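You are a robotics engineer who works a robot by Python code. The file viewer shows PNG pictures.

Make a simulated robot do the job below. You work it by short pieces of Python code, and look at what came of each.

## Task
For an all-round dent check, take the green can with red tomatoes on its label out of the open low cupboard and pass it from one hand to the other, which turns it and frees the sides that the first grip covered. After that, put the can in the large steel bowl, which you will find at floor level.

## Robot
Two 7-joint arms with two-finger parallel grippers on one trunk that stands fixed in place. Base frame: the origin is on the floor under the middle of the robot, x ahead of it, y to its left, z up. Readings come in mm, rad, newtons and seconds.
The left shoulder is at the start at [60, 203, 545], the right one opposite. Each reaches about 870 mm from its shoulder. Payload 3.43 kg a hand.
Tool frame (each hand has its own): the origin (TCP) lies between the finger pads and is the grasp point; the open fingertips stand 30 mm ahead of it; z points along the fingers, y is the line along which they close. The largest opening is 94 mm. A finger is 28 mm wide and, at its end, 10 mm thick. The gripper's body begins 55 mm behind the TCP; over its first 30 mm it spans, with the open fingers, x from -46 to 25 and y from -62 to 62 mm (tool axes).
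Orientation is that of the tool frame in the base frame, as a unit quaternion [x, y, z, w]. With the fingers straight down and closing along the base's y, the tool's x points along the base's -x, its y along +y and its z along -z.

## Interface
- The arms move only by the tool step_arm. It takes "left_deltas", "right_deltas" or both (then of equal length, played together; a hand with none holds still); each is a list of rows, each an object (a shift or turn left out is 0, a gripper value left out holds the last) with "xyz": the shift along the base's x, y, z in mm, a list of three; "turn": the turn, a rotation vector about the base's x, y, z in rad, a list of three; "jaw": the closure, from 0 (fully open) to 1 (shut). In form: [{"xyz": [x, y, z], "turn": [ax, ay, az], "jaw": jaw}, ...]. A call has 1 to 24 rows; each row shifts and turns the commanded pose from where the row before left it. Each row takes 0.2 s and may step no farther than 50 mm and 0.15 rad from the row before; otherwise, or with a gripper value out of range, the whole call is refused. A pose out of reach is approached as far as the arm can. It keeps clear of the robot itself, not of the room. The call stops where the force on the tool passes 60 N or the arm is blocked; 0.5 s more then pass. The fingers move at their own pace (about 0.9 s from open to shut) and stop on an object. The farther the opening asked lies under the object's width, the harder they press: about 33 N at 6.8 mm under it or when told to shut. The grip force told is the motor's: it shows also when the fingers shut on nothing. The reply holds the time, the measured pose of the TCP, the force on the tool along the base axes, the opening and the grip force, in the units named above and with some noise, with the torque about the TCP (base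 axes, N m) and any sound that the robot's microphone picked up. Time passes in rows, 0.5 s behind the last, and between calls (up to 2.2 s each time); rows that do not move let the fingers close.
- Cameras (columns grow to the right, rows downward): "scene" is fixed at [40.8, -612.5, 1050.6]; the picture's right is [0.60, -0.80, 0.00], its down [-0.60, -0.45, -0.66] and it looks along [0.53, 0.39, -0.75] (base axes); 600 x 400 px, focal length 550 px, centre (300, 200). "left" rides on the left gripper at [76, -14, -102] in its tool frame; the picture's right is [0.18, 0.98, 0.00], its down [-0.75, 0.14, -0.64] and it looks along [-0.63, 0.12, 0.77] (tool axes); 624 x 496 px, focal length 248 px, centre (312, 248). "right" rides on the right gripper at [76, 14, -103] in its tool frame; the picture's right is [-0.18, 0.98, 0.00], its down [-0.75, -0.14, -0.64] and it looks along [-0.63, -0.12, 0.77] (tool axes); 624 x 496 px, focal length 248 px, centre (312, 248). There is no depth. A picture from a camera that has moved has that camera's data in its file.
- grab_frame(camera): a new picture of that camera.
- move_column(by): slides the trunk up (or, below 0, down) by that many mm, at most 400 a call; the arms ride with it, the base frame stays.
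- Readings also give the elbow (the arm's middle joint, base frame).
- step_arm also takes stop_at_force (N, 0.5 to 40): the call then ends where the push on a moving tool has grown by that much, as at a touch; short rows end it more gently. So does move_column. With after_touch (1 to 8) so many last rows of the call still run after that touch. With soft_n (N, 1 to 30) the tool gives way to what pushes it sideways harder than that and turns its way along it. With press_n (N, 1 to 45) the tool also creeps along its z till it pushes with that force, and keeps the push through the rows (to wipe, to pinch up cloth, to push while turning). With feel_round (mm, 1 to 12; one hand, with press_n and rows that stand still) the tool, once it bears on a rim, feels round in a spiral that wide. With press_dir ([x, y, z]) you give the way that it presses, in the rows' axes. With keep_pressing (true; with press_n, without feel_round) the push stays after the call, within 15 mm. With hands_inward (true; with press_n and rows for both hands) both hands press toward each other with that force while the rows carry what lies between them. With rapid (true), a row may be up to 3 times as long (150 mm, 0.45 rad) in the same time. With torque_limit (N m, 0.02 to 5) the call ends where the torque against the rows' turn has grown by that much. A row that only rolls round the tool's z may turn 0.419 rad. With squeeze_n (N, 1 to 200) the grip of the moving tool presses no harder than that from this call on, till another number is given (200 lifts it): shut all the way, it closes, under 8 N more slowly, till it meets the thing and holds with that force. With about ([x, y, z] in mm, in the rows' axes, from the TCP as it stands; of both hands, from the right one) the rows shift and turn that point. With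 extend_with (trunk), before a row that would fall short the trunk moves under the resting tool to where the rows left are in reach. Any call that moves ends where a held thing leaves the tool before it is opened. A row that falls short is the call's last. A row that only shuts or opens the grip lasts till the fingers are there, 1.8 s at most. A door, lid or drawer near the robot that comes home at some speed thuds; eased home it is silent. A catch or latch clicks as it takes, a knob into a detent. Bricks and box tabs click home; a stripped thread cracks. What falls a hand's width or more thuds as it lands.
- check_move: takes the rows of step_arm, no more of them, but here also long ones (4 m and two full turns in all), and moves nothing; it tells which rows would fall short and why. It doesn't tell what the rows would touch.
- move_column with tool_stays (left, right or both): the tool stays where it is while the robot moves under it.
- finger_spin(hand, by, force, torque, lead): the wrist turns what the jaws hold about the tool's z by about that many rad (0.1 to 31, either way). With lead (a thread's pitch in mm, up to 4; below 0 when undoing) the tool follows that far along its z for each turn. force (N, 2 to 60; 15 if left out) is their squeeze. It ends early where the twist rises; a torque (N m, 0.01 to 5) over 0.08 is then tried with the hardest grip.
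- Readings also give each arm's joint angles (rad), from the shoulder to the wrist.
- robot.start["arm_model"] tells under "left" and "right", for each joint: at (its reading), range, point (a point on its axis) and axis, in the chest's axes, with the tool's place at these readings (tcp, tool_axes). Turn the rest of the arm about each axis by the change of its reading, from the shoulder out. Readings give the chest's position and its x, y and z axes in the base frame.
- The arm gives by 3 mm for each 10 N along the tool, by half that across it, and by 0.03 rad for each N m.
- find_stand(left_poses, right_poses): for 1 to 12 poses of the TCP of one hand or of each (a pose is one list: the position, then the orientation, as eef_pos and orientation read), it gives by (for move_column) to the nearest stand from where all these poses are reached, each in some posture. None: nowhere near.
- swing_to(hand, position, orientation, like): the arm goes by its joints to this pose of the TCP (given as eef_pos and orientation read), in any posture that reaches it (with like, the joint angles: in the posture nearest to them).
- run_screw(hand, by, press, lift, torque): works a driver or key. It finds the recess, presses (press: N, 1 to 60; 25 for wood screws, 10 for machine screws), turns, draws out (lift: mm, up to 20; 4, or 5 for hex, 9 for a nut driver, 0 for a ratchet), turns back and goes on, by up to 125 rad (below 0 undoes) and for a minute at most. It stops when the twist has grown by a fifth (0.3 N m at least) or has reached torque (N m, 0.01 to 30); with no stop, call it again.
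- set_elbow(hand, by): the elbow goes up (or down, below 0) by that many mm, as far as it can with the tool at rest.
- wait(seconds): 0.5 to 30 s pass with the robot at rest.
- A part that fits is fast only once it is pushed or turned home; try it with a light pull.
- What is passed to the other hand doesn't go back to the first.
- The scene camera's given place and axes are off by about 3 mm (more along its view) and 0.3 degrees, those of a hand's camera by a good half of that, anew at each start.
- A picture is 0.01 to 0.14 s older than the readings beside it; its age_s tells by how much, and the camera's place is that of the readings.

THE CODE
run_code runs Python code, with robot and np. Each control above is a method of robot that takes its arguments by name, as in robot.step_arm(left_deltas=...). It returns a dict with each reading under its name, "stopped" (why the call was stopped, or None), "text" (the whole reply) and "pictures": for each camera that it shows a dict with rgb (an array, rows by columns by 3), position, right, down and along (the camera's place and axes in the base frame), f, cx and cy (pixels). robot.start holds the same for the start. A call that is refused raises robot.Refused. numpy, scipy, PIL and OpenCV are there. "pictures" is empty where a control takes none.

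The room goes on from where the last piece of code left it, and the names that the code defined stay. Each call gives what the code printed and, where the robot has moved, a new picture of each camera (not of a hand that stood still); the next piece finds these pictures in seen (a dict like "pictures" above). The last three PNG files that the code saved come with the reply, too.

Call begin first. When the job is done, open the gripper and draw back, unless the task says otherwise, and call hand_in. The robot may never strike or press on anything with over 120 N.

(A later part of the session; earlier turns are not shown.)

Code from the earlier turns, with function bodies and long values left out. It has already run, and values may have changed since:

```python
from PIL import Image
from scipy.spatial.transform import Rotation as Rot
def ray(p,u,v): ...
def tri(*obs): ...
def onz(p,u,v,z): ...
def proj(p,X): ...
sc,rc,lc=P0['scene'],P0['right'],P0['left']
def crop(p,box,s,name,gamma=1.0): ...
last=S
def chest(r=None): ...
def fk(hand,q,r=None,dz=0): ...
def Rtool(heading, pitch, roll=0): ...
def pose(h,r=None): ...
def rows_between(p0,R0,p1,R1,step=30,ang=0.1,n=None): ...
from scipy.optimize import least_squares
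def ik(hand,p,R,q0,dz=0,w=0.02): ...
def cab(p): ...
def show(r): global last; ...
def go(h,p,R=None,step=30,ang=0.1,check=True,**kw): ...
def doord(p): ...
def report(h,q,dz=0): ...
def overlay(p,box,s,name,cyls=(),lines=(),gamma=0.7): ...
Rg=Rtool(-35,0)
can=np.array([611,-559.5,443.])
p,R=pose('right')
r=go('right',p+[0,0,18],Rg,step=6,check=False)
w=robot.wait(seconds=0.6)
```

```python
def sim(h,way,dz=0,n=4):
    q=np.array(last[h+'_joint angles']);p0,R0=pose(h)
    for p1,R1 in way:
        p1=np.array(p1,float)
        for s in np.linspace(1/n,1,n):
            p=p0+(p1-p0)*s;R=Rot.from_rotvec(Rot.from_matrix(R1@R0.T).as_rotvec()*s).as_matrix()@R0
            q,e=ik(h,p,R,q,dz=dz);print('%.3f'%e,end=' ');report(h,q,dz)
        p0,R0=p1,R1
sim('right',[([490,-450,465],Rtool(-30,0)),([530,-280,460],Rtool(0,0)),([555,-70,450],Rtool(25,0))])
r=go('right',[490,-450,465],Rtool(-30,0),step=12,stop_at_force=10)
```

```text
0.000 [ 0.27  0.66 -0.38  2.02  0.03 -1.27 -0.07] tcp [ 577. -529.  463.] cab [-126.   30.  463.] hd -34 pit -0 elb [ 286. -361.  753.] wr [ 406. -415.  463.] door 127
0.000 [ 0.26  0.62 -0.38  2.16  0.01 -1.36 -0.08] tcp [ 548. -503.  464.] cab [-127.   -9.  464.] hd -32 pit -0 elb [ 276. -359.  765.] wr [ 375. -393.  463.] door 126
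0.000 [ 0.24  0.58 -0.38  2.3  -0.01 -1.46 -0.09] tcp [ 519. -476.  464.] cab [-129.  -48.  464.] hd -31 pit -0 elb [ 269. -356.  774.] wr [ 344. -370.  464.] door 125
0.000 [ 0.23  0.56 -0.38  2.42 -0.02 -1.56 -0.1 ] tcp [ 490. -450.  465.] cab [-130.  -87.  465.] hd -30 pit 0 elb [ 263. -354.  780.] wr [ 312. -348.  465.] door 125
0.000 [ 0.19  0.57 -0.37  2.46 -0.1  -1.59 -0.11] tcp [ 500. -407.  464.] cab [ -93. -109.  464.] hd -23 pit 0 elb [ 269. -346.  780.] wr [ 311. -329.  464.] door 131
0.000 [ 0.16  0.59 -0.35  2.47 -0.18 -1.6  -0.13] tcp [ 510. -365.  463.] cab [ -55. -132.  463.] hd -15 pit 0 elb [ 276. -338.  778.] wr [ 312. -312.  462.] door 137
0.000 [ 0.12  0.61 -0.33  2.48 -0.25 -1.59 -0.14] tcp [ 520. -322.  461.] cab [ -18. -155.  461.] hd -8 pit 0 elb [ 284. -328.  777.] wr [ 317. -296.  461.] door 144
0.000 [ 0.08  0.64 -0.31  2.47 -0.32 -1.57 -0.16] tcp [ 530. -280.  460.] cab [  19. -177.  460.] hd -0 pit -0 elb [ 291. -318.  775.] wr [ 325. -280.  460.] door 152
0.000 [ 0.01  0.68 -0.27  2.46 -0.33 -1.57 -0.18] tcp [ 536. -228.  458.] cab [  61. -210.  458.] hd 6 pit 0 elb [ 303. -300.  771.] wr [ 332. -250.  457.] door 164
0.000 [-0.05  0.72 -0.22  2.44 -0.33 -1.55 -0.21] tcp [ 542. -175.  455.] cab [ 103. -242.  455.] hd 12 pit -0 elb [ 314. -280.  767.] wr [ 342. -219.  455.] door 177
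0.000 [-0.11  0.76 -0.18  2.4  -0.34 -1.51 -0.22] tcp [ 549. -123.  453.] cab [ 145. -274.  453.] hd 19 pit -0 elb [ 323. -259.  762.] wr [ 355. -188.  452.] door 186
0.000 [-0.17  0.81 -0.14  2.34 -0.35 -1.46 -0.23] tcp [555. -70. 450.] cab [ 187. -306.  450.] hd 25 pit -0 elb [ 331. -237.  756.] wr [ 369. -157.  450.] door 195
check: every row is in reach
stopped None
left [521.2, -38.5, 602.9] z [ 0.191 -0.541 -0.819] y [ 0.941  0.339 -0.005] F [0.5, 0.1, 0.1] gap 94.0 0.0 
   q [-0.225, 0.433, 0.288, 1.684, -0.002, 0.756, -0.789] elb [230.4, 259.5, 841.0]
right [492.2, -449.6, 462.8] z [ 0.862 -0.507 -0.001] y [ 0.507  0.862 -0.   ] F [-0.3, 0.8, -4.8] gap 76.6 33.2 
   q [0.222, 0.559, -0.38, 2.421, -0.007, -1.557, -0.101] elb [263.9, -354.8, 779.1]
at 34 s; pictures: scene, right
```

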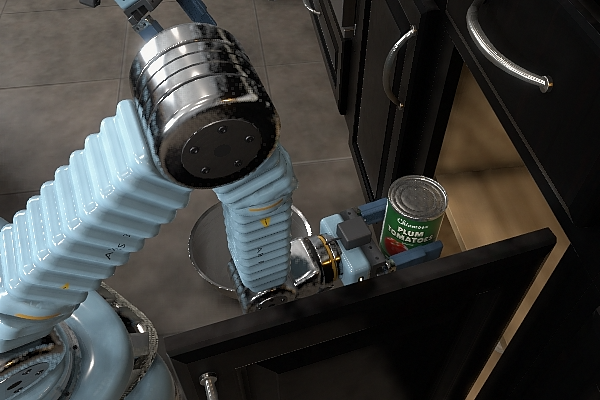

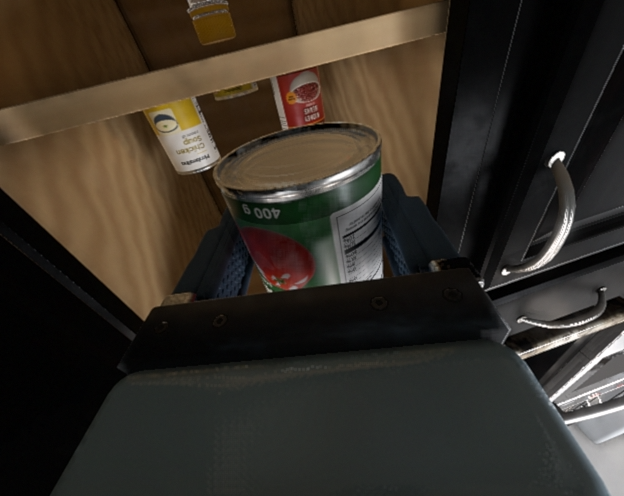

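```python
RL=Rtool(-60,90)
r=go('left',[537,-36,610],RL,step=20,ang=0.08)
r=go('right',[520,-290,450],Rtool(-2,0),step=15,ang=0.06)
r=go('right',[530,-40,430],Rtool(30,0),step=15,ang=0.06)
```

```text
check: every row is in reach
stopped None
left [536.0, -37.8, 609.5] z [ 0.003  0.001 -1.   ] y [0.865 0.501 0.003] F [0.4, 0.2, -0.2] gap 94.0 0.1 
   q [-0.559, 0.731, 0.061, 1.138, -0.33, 1.48, -0.374] elb [276.7, 151.6, 811.1]
right [492.2, -449.6, 463.1] z [ 0.861 -0.509 -0.002] y [0.509 0.861 0.001] F [-0.8, 1.6, -3.3] gap 76.6 32.6 
   q [0.222, 0.557, -0.38, 2.421, -0.007, -1.557, -0.101] elb [260.8, -352.6, 778.5]
check: every row is in reach
stopped None
left [536.2, -37.8, 609.7] z [ 0.003  0.001 -1.   ] y [0.865 0.501 0.003] F [1.1, -0.5, 0.7] gap 94.0 0.0 
   q [-0.559, 0.731, 0.061, 1.136, -0.33, 1.48, -0.375] elb [276.7, 151.6, 811.1]
right [518.7, -288.6, 450.8] z [ 1.    -0.025  0.006] y [0.025 1.    0.   ] F [0.5, 0.1, -4.3] gap 76.6 33.4 
   q [0.103, 0.656, -0.321, 2.492, -0.33, -1.634, -0.162] elb [296.0, -323.6, 767.3]
check: every row is in reach
stopped None
left [536.2, -37.5, 609.7] z [ 0.003  0.001 -1.   ] y [0.865 0.501 0.003] F [0.7, -0.1, 0.1] gap 94.0 0.0 
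   q [-0.559, 0.731, 0.061, 1.138, -0.332, 1.478, -0.374] elb [277.8, 151.0, 810.4]
right [531.0, -41.0, 431.1] z [ 0.867  0.498 -0.004] y [-0.498  0.867 -0.   ] F [0.5, 0.1, -4.5] gap 76.6 32.7 
   q [-0.182, 0.873, -0.124, 2.367, -0.403, -1.52, -0.257] elb [343.9, -221.3, 743.9]
at 42 s; pictures: scene, right, left
```

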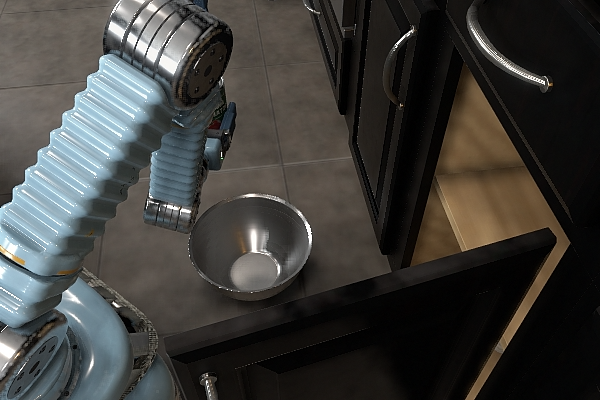

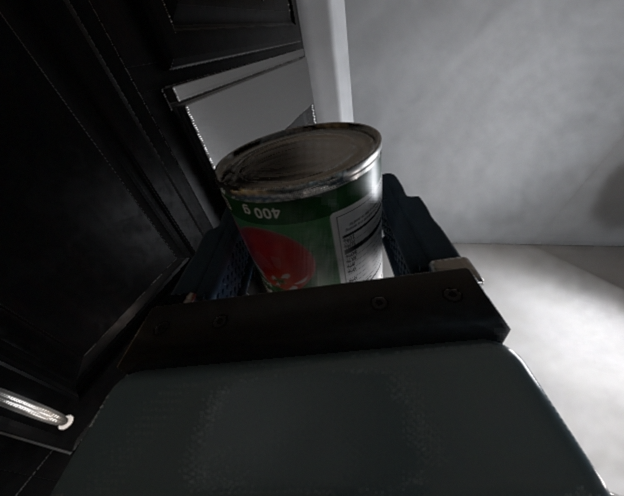

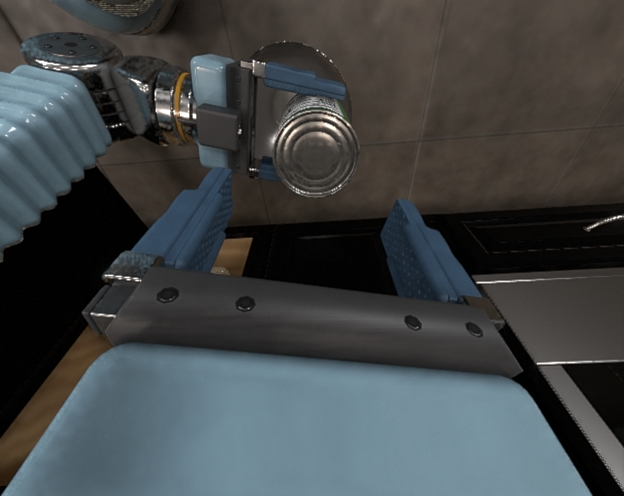

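```python
L7=seen['left'];R7=seen['right']
pr,Rr=pose('right');ax=pr+8*Rr[:,2]
print(ax)
cy=[(ax+[0,0,68],37),(ax+[0,0,-39],37)]
overlay(L7,(180,40,380,220),5,'a.png',cy)
overlay(R7,(200,100,410,300),5,'b.png',cy)
```

```text
[537.935 -37.012 431.064]
at 42 s; pictures: a.png, b.png
```

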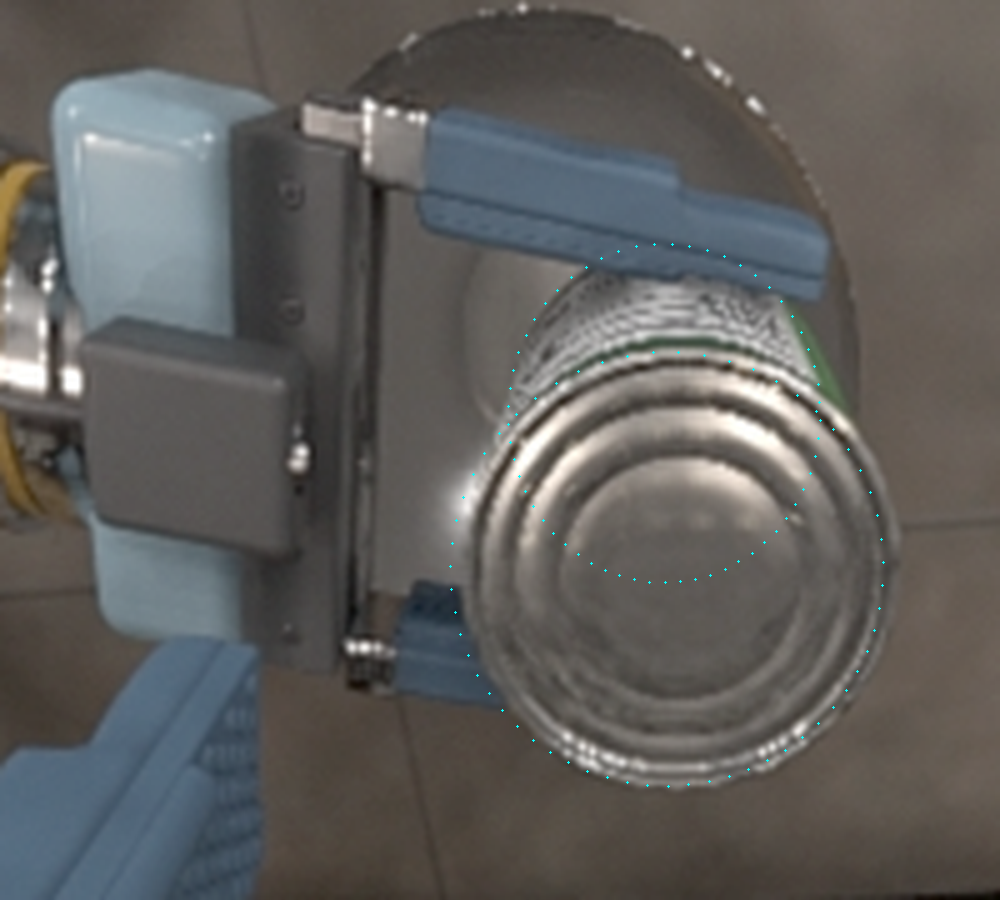

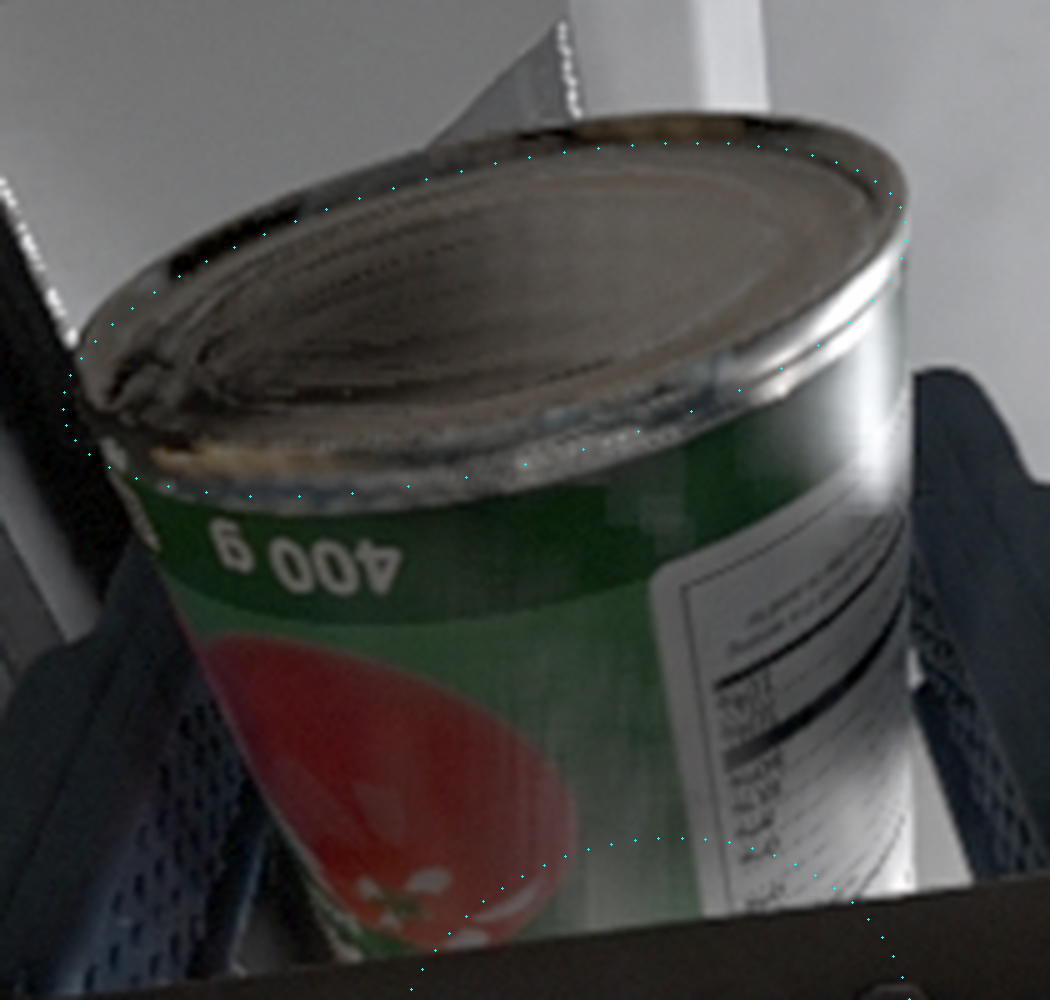

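```python
c=onz(L7,180+681/5,40+567/5,499);print(c, 'box',(onz(L7,180+300/5,40+460/5,477)-c)@Rr[:,2],'rail',(onz(L7,180+345/5,40+460/5,456)-c)@Rr[:,2])
ax=pr+10.3*Rr[:,2]
r=go('left',[ax[0],ax[1],540],RL,step=12,stop_at_force=5)
L8=robot.grab_frame(camera='left')['pictures']['left']
cy=[(ax+[0,0,68],37)]
overlay(L8,(160,60,440,300),4,'a.png',cy)
```

```text
[536.752 -32.095 499.   ] box -68.21192199976116 rail -64.08084785313933
check: every row is in reach
stopped None
left [541.2, -35.4, 540.4] z [ 0.003  0.001 -1.   ] y [0.865 0.501 0.003] F [-1.3, 0.0, -0.1] gap 94.0 0.1 
   q [-0.522, 0.759, 0.049, 1.297, -0.346, 1.288, -0.356] elb [285.9, 155.0, 799.8]
right [531.3, -40.8, 431.3] z [0.868 0.497 0.002] y [-0.497  0.868  0.002] F [-0.9, -0.6, -4.1] gap 76.6 33.1 
   q [-0.182, 0.876, -0.124, 2.365, -0.405, -1.527, -0.257] elb [343.6, -225.2, 744.4]
at 45 s; pictures: scene, right, left, a.png
```

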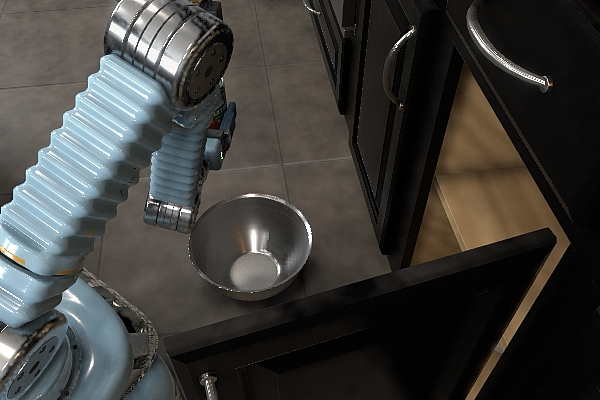

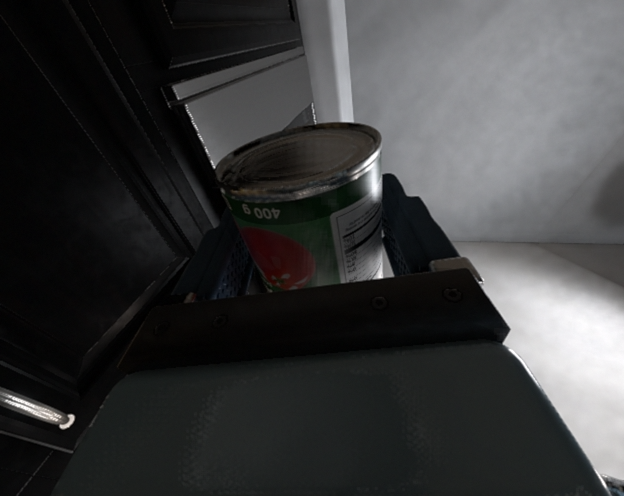

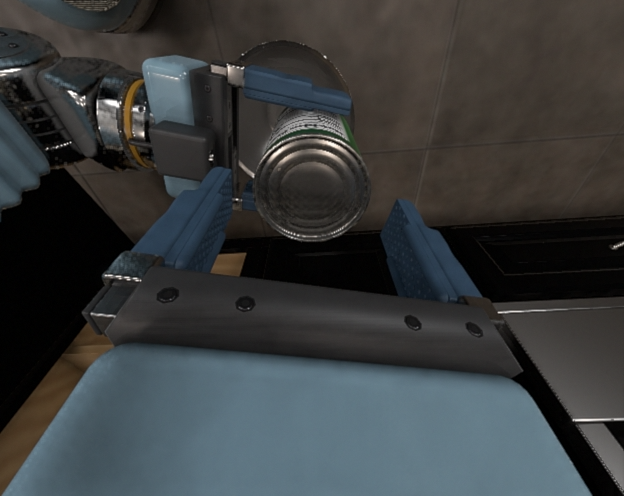

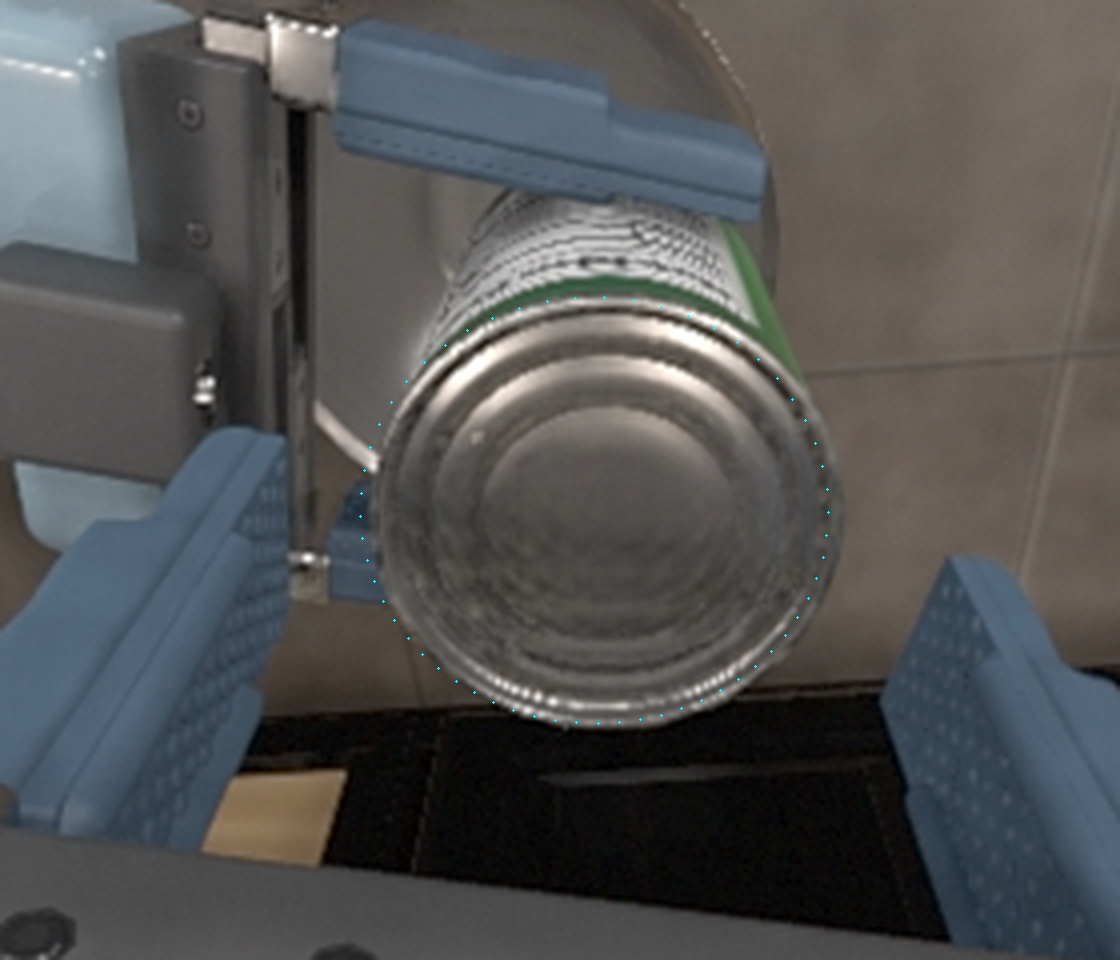

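```python
pl,Rl=pose('left')
for (u,v) in [(160+285/4,60+440/4),(160+950/4,60+560/4),(160+885/4,60+700/4)]:
    print(Rl.T@(onz(L8,u,v,pl[2]-30)-pl))
ax2=ax+1.6*Rr[:,2]
r=go('left',[ax2[0],ax2[1],485],RL,step=7,stop_at_force=4)
```

```text
[ 13.862 -46.889  29.862]
[13.141 50.242 30.128]
[-13.517  50.161  30.147]
check: every row is in reach
stopped None
left [540.3, -34.8, 485.1] z [-0.003 -0.001 -1.   ] y [ 0.868  0.496 -0.003] F [-1.1, 0.7, -0.3] gap 94.0 0.1 
   q [-0.494, 0.801, 0.038, 1.395, -0.361, 1.15, -0.346] elb [299.3, 156.4, 791.7]
right [531.3, -40.8, 431.4] z [0.866 0.5   0.002] y [-0.5    0.866  0.002] F [-0.2, 0.2, -4.3] gap 76.6 33.2 
   q [-0.182, 0.876, -0.124, 2.365, -0.405, -1.527, -0.257] elb [343.6, -225.2, 744.4]
at 48 s; pictures: scene, right, left
```

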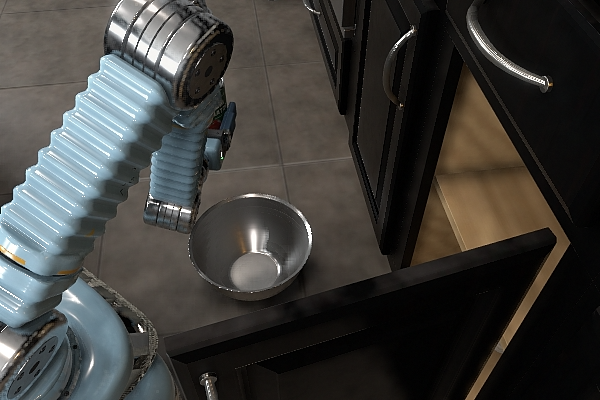

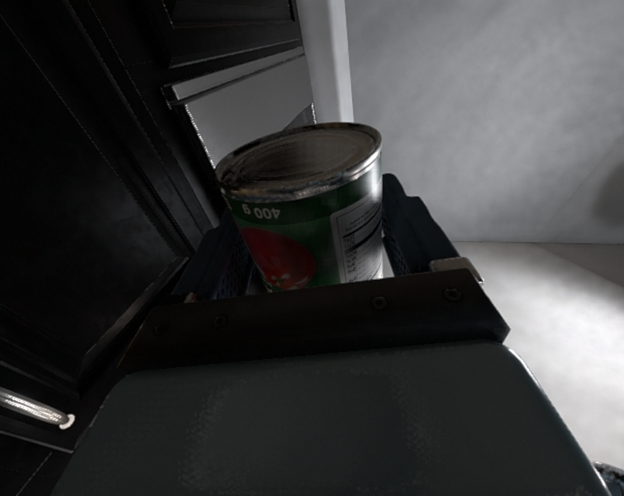

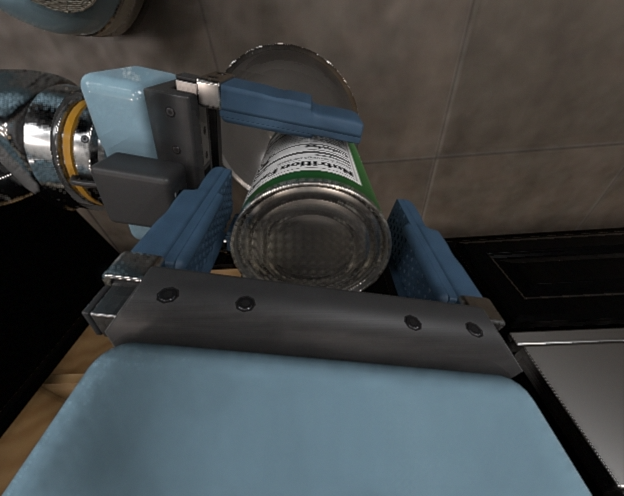

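```python
r=robot.step_arm(left_deltas=[{'jaw':1.0},{},{},{}],squeeze_n=33);show(r)
```

```text
stopped None
left [540.0, -34.2, 484.1] z [-0.006  0.001 -1.   ] y [ 0.868  0.496 -0.005] F [-2.6, 0.3, -0.6] gap 76.6 32.9 
   q [-0.492, 0.805, 0.04, 1.391, -0.36, 1.155, -0.346] elb [298.7, 150.7, 788.0]
right [531.3, -40.6, 431.3] z [ 0.866  0.5   -0.002] y [-0.5    0.866  0.003] F [3.0, -0.2, -3.6] gap 76.6 33.1 
   q [-0.182, 0.874, -0.122, 2.365, -0.401, -1.524, -0.255] elb [343.6, -225.2, 744.4]
at 49 s; pictures: scene, right, left
```

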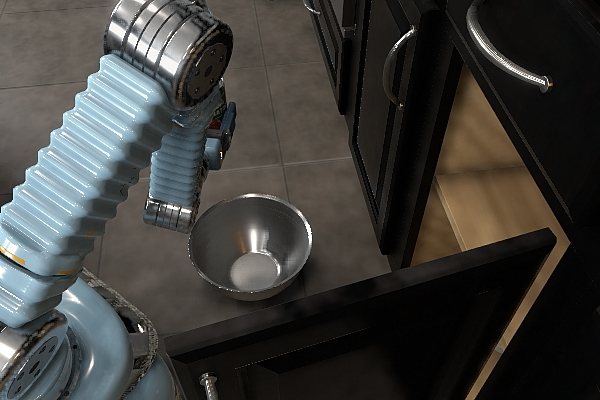

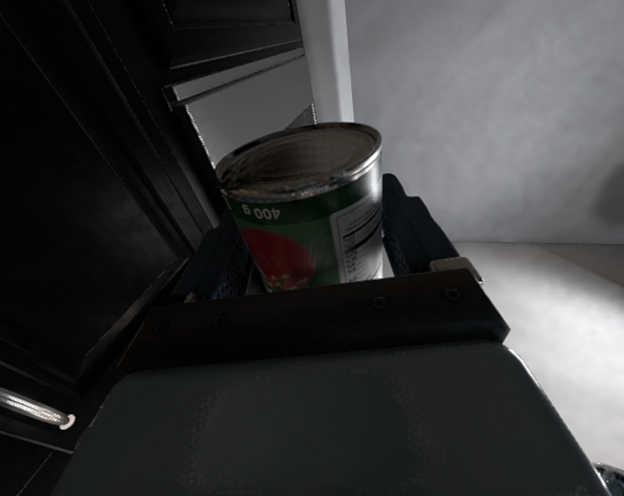

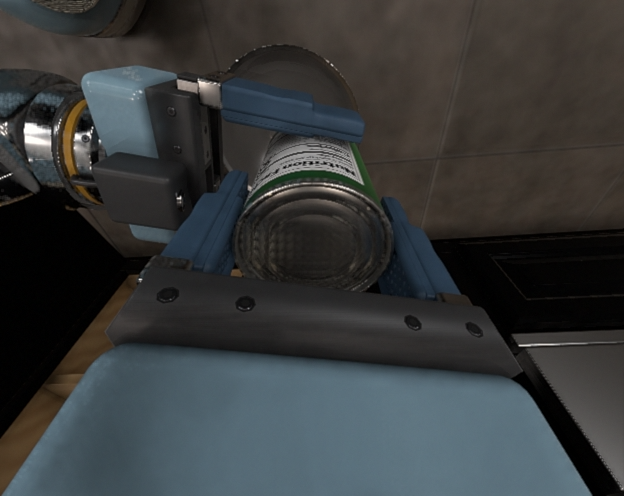

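```python
r=robot.step_arm(right_deltas=[{'jaw':0.0},{},{},{},{}]);show(r)
```

```text
stopped None
left [539.1, -34.2, 483.3] z [-0.006  0.001 -1.   ] y [ 0.868  0.496 -0.005] F [-0.4, 0.4, -0.6] gap 76.6 32.6 
   q [-0.492, 0.805, 0.038, 1.396, -0.36, 1.15, -0.346] elb [298.7, 150.7, 788.0]
right [530.9, -40.6, 431.3] z [ 0.867  0.499 -0.002] y [-0.499  0.867  0.005] F [0.3, 0.5, 0.9] gap 93.6 0.1 
   q [-0.182, 0.874, -0.122, 2.367, -0.401, -1.524, -0.255] elb [343.5, -222.3, 743.4]
at 51 s; pictures: scene, right
```

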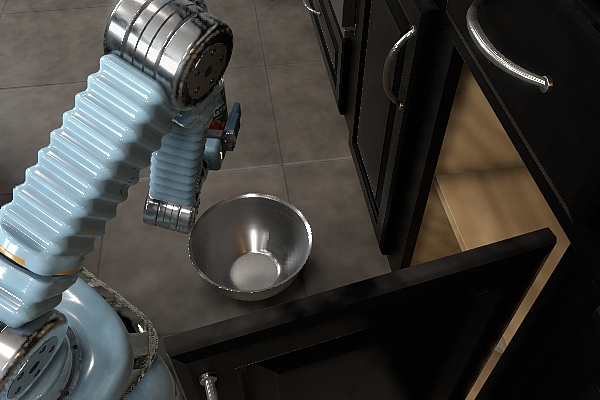

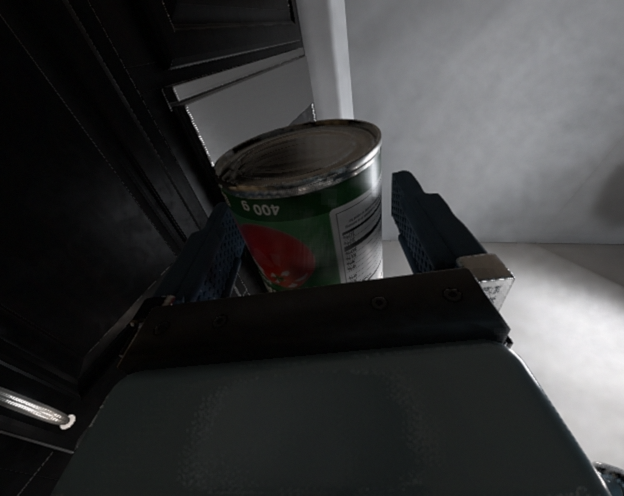

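```python
print(r['text'])
w=robot.wait(seconds=1.0);show(w)
L9=robot.grab_frame(camera='left')['pictures']['left'];crop(L9,(60,40,500,340),2,'a.png',0.7)
```

```text
time_s: 50.7
left_eef_pos: [539.1, -34.2, 483.3]
left_orientation: [0.502, 0.865, -0.001, -0.003]
left_ft_force: [-0.4, 0.4, -0.6]
left_mean force: [-0.52, -0.04, 0.08]
left_wrist_torque: [0.01, -0.03, -0.01]
left_finger_gap: 76.6
left_gripper_force: 32.6
left_joint angles: [-0.492, 0.805, 0.038, 1.396, -0.36, 1.15, -0.346]
left_elbow: [298.7, 150.7, 788.0]
right_eef_pos: [530.9, -40.6, 431.3]
right_orientation: [-0.181, 0.684, 0.184, 0.682]
right_ft_force: [0.3, 0.5, 0.9]
right_mean force: [0.45, 0.12, -0.61]
right_wrist_torque: [-0.02, 0.0, -0.02]
right_finger_gap: 93.6
right_gripper_force: 0.1
right_joint angles: [-0.182, 0.874, -0.122, 2.367, -0.401, -1.524, -0.255]
right_elbow: [343.5, -222.3, 743.4]
right joints allow a turn about the tool's z of: [5.236, -4.363]
trunk travel left (down, up): [-100.0, 150.0]
chest position: [1.6, -0.2, 544.4]
chest axes: [[1.0, 0.0, -0.0032], [0.0, 1.0, 0.0005], [0.0032, -0.0005, 1.0]]
stopped None
left [539.1, -34.2, 483.2] z [-0.006  0.001 -1.   ] y [ 0.868  0.496 -0.005] F [0.4, -1.3, 0.4] gap 76.6 32.8 
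   q [-0.492, 0.805, 0.038, 1.396, -0.36, 1.15, -0.346] elb [298.7, 150.7, 788.0]
right [530.9, -40.6, 431.4] z [ 0.867  0.499 -0.002] y [-0.499  0.867  0.005] F [0.0, -0.7, -0.2] gap 93.6 0.2 
   q [-0.182, 0.874, -0.122, 2.367, -0.401, -1.524, -0.255] elb [343.5, -222.3, 743.4]
at 52 s; pictures: scene, a.png
```

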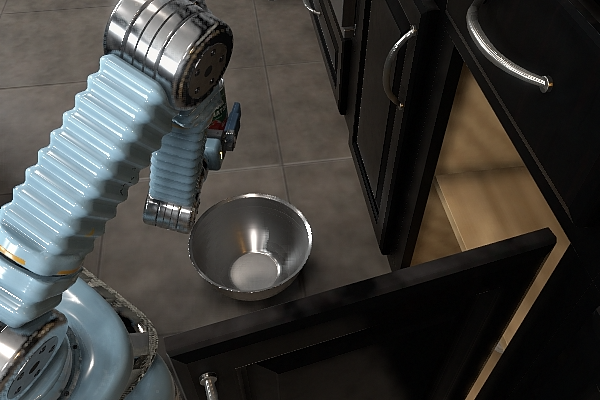

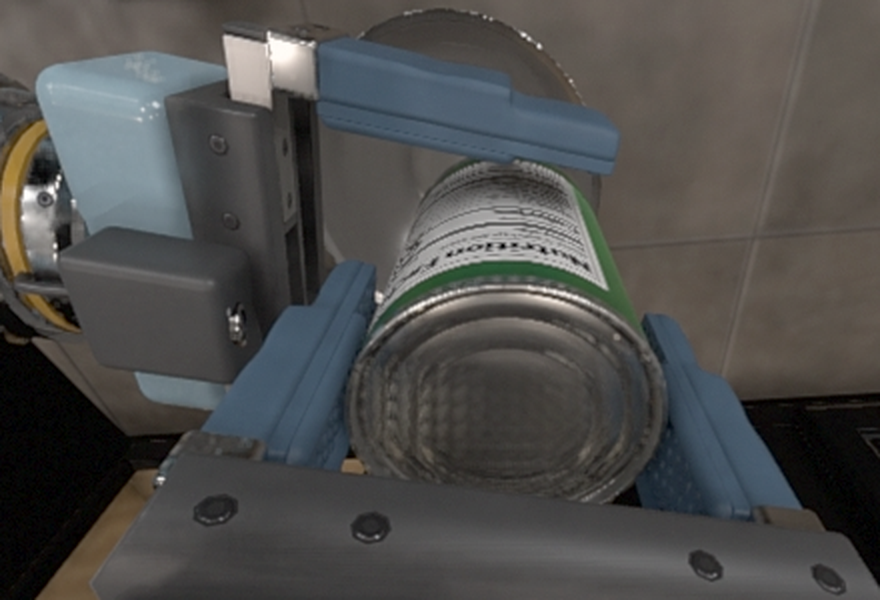

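```python
pr,Rr=pose('right');z=Rr[:,2].copy();z[2]=0
n=10
r=robot.step_arm(left_deltas=[{'xyz':(z*7).tolist()}]*n,right_deltas=[{'xyz':(-z*2.5).tolist()}]*n,stop_at_force=8);show(r)
```

```text
stopped None
left [601.0, 0.5, 486.0] z [-0.006  0.001 -1.   ] y [ 0.868  0.496 -0.005] F [0.1, -0.4, 0.4] gap 76.6 32.7 
   q [-0.401, 0.908, 0.033, 1.143, -0.36, 1.262, -0.485] elb [327.3, 158.1, 756.9]
right [508.6, -53.4, 432.4] z [ 0.868  0.497 -0.003] y [-0.497  0.868  0.007] F [0.2, -0.3, 0.4] gap 93.6 0.0 
   q [-0.161, 0.86, -0.138, 2.443, -0.435, -1.587, -0.274] elb [341.6, -233.9, 741.7]
at 56 s; pictures: scene, right, left
```

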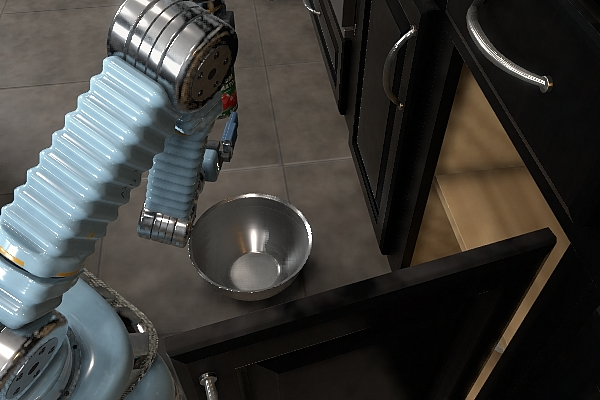

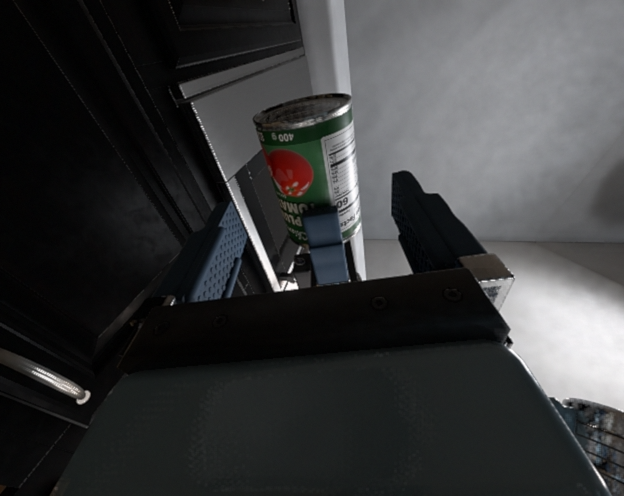

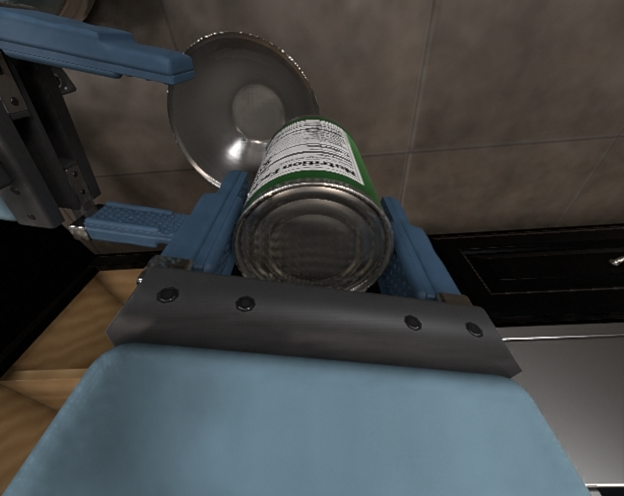

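```python
views=[seen['right']]
for a,n in [(np.pi/2,12),(-np.pi,24)]:
    rows=[{'turn':[0,0,a/n]}]*n
    print(robot.check_move(left_deltas=rows)['text'])
    r=robot.step_arm(left_deltas=rows);show(r)
    if r['stopped']: break
    views.append(robot.grab_frame(camera='right')['pictures']['right'])
ims=[np.array(Image.fromarray((255*(v['rgb']/255.)**0.7).astype(np.uint8)).crop((235,80,385,270)).rotate(180).resize((450,570),Image.LANCZOS)) for v in views]
Image.fromarray(np.hstack(ims)).save('a.png')
```

```text
every row is in reach
stopped None
left [600.7, -0.2, 484.4] z [ 0.004  0.001 -1.   ] y [-0.493  0.87  -0.001] F [-0.3, -0.1, -0.7] gap 76.6 32.7 
   q [-0.581, 0.922, -0.302, 1.152, -0.094, 1.22, 0.934] elb [309.1, 119.7, 762.9]
right [508.6, -53.4, 432.4] z [ 0.867  0.498 -0.001] y [-0.498  0.867  0.006] F [0.8, 1.1, 0.3] gap 93.6 0.0 
   q [-0.161, 0.86, -0.138, 2.443, -0.435, -1.587, -0.274] elb [341.6, -233.9, 741.7]
every row is in reach
stopped None
left [600.7, -0.1, 484.2] z [-0.007  0.004 -1.   ] y [ 0.497 -0.868 -0.007] F [0.2, 0.6, 0.0] gap 76.6 32.6 
   q [-0.246, 0.937, 0.342, 1.134, -0.604, 1.337, -1.929] elb [344.6, 187.1, 739.3]
right [508.6, -53.4, 432.4] z [ 0.867  0.499 -0.002] y [-0.499  0.867  0.005] F [0.3, 0.7, 0.5] gap 93.6 0.0 
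   q [-0.161, 0.86, -0.138, 2.443, -0.435, -1.587, -0.274] elb [341.6, -233.9, 741.7]
at 64 s; pictures: scene, left, a.png
```

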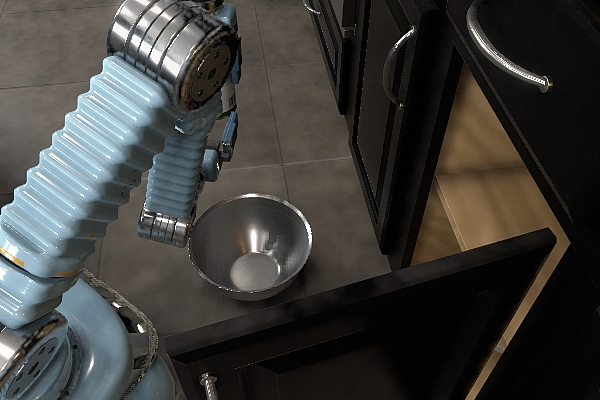

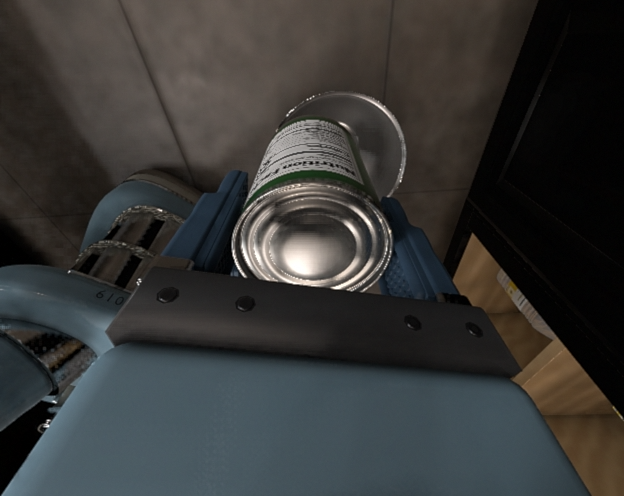

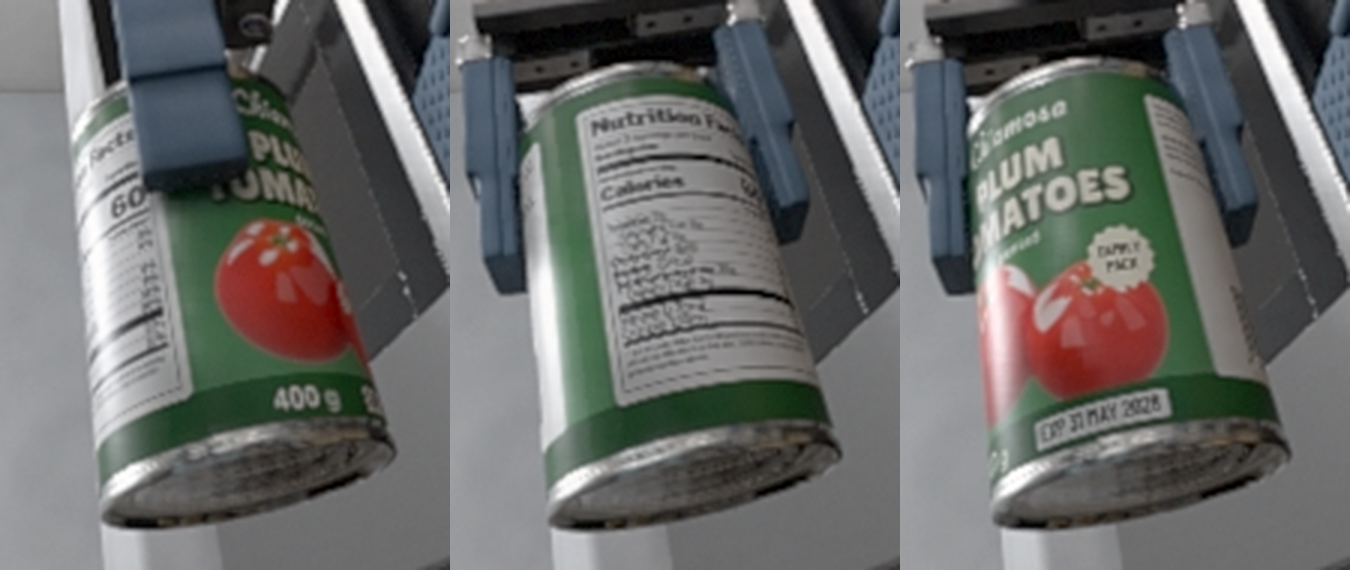

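```python
for a,n in [(np.pi*0.75,20),(np.pi*0.72,20)]:
    rows=[{'turn':[0,0,a/n]}]*n
    t=robot.check_move(left_deltas=rows)['text'];print(t)
    assert 'every row' in t
    r=robot.step_arm(left_deltas=rows);show(r)
    assert not r['stopped']
v=robot.grab_frame(camera='right')['pictures']['right']
Image.fromarray((255*(v['rgb']/255.)**0.7).astype(np.uint8)).crop((235,80,385,270)).rotate(180).resize((450,570),Image.LANCZOS).save('a.png')
r=go('left',[600,10,486],Rtool(-35,90),ang=0.12)
sim('right',[([505,-250,460],Rtool(0,0)),([490,-400,480],Rtool(-20,0))],n=3)
```

```text
every row is in reach
stopped None
left [600.8, -0.3, 483.7] z [-0.006 -0.003 -1.   ] y [ 0.266  0.964 -0.005] F [-0.7, -0.2, -0.6] gap 76.6 32.4 
   q [-0.487, 0.913, -0.129, 1.141, -0.225, 1.239, 0.22] elb [321.9, 140.5, 764.0]
right [508.6, -53.4, 432.4] z [ 0.866  0.5   -0.002] y [-0.5    0.866  0.003] F [0.2, -0.1, 0.6] gap 93.6 0.0 
   q [-0.161, 0.86, -0.138, 2.443, -0.435, -1.587, -0.274] elb [341.6, -233.9, 741.7]
every row is in reach
stopped None
left [600.8, -0.4, 484.4] z [ 0.003  0.005 -1.   ] y [-0.911 -0.412 -0.005] F [1.2, 0.7, 0.0] gap 76.6 32.7 
   q [-0.738, 0.986, -0.627, 1.154, 0.185, 1.223, 2.25] elb [297.2, 84.3, 765.3]
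right [508.6, -53.5, 432.4] z [ 0.868  0.496 -0.002] y [-0.496  0.868  0.005] F [0.1, 0.3, 0.4] gap 93.6 0.0 
   q [-0.161, 0.86, -0.138, 2.443, -0.435, -1.587, -0.274] elb [341.6, -233.9, 741.7]
check: every row is in reach
stopped None
left [601.2, 9.7, 488.0] z [-0.005  0.004 -1.   ] y [0.569 0.823 0.   ] F [0.4, 0.4, -4.6] gap 76.6 33.3 
   q [-0.435, 0.892, -0.052, 1.155, -0.297, 1.251, -0.093] elb [324.8, 153.9, 765.0]
right [508.6, -53.4, 432.4] z [ 0.867  0.499 -0.002] y [-0.499  0.867  0.005] F [-0.6, 0.7, -0.2] gap 93.6 0.0 
   q [-0.161, 0.86, -0.138, 2.443, -0.435, -1.587, -0.274] elb [341.6, -233.9, 741.7]
0.000 [-0.09  0.8  -0.18  2.51 -0.38 -1.65 -0.27] tcp [ 507. -119.  442.] cab [ 119. -306.  442.] hd 20 pit 0 elb [ 331. -259.  753.] wr [ 315. -189.  442.] door 187
0.000 [-0.02  0.73 -0.22  2.55 -0.32 -1.68 -0.24] tcp [ 506. -184.  451.] cab [  71. -261.  451.] hd 10 pit 0 elb [ 316. -285.  763.] wr [ 304. -220.  451.] door 176
0.000 [ 0.05  0.66 -0.27  2.57 -0.26 -1.67 -0.21] tcp [ 505. -250.  460.] cab [  23. -216.  460.] hd 0 pit -0 elb [ 297. -307.  774.] wr [ 300. -250.  460.] door 160
0.000 [ 0.1   0.6  -0.31  2.56 -0.24 -1.65 -0.18] tcp [ 500. -300.  467.] cab [ -16. -185.  467.] hd -7 pit -0 elb [ 281. -323.  782.] wr [ 296. -276.  467.] door 147
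0.000 [ 0.15  0.55 -0.35  2.54 -0.21 -1.61 -0.15] tcp [ 495. -350.  473.] cab [ -55. -153.  473.] hd -13 pit -0 elb [ 265. -336.  789.] wr [ 296. -303.  473.] door 137
0.000 [ 0.19  0.5  -0.38  2.51 -0.17 -1.56 -0.12] tcp [ 490. -400.  480.] cab [ -94. -122.  480.] hd -20 pit -0 elb [ 250. -347.  795.] wr [ 297. -330.  480.] door 128
at 78 s; pictures: scene, left, a.png
```

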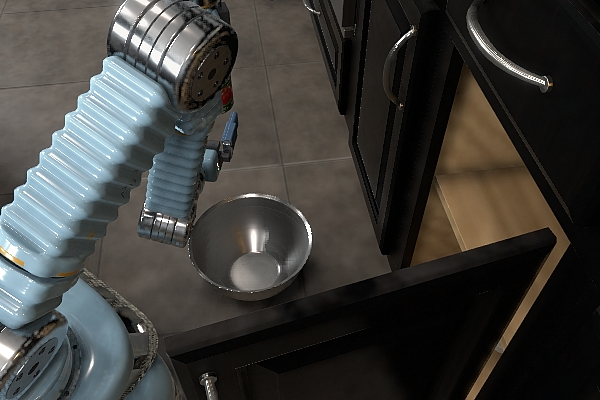

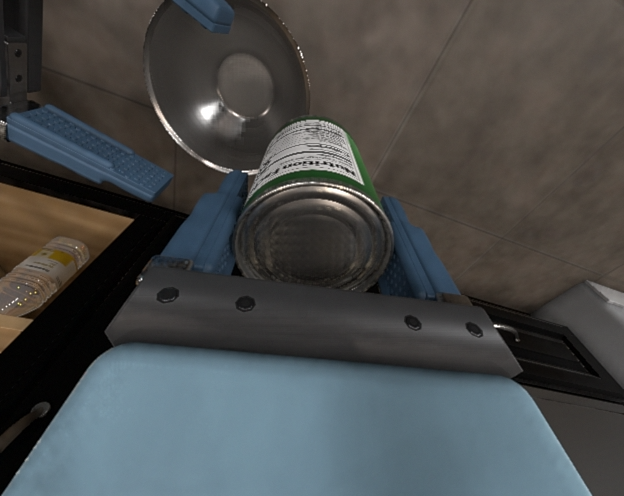

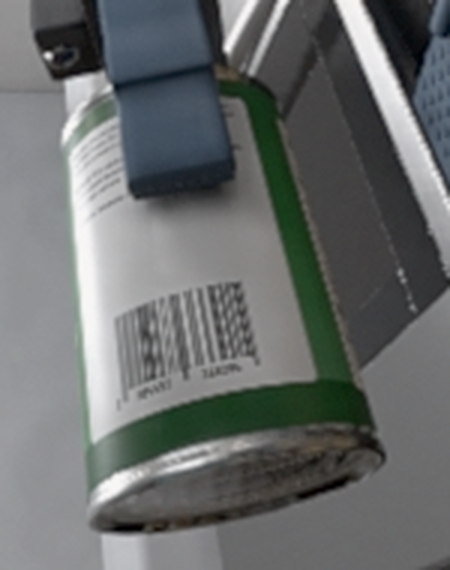

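```python
L10=seen['left']
r=go('right',[520,-270,455],Rtool(0,0),step=18,ang=0.06)
r=go('right',[497,-410,465],Rtool(-24,0),step=15,ang=0.06)
L11=robot.grab_frame(camera='left')['pictures']['left']
# bowl rim fit from scene + start pictures
obs=[(sc,[(188.5,245),(250,193.5),(312.5,237),(250,292),(205,212),(297,208),(296,274),(207,279)]),
     (lc,[(237,123),(290,63),(347,122),(293,182),(255,79),(330,78),(331,164),(254,165)]),
     (rc,[(407,130),(485,46),(526,85),(445,168),(435,71),(495,146)])]
def res(x):
    return np.array([np.linalg.norm(onz(p,u,v,x[2])[:2]-x[:2])-x[3] for p,l in obs for u,v in l])
s=least_squares(res,[539,-110,110,130]);print(s.x,np.abs(s.fun).max());B=s.x
cy=[(B[:3],B[3]),([B[0],B[1],6],50)]
overlay(L11,(100,0,400,220),4,'a.png',cy)
```

```text
check: every row is in reach
stopped None
left [601.6, 10.3, 486.0] z [-0.005  0.004 -1.   ] y [0.569 0.823 0.   ] F [0.5, -0.6, -4.6] gap 76.6 32.9 
   q [-0.433, 0.892, -0.054, 1.157, -0.297, 1.25, -0.094] elb [322.6, 151.6, 759.8]
right [521.9, -273.6, 452.4] z [ 1.     0.004 -0.003] y [-0.004  1.    -0.001] F [-0.3, -1.0, 0.3] gap 93.6 0.1 
   q [0.082, 0.656, -0.298, 2.494, -0.319, -1.616, -0.178] elb [296.8, -318.2, 769.8]
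check: every row is in reach
stopped None
left [601.6, 10.2, 486.0] z [-0.005  0.004 -1.   ] y [0.569 0.823 0.   ] F [0.1, -0.8, -4.9] gap 76.6 32.7 
   q [-0.433, 0.892, -0.052, 1.155, -0.297, 1.251, -0.094] elb [325.3, 156.1, 760.5]
right [494.1, -406.9, 465.8] z [ 0.913 -0.408  0.002] y [ 0.408  0.913 -0.001] F [-0.6, 0.0, -1.1] gap 93.6 0.1 
   q [0.182, 0.557, -0.363, 2.482, -0.066, -1.6, -0.124] elb [262.6, -344.9, 785.2]
[ 539.262 -109.99   126.234  129.339] 6.763357389374761
at 83 s; pictures: scene, right, a.png
```

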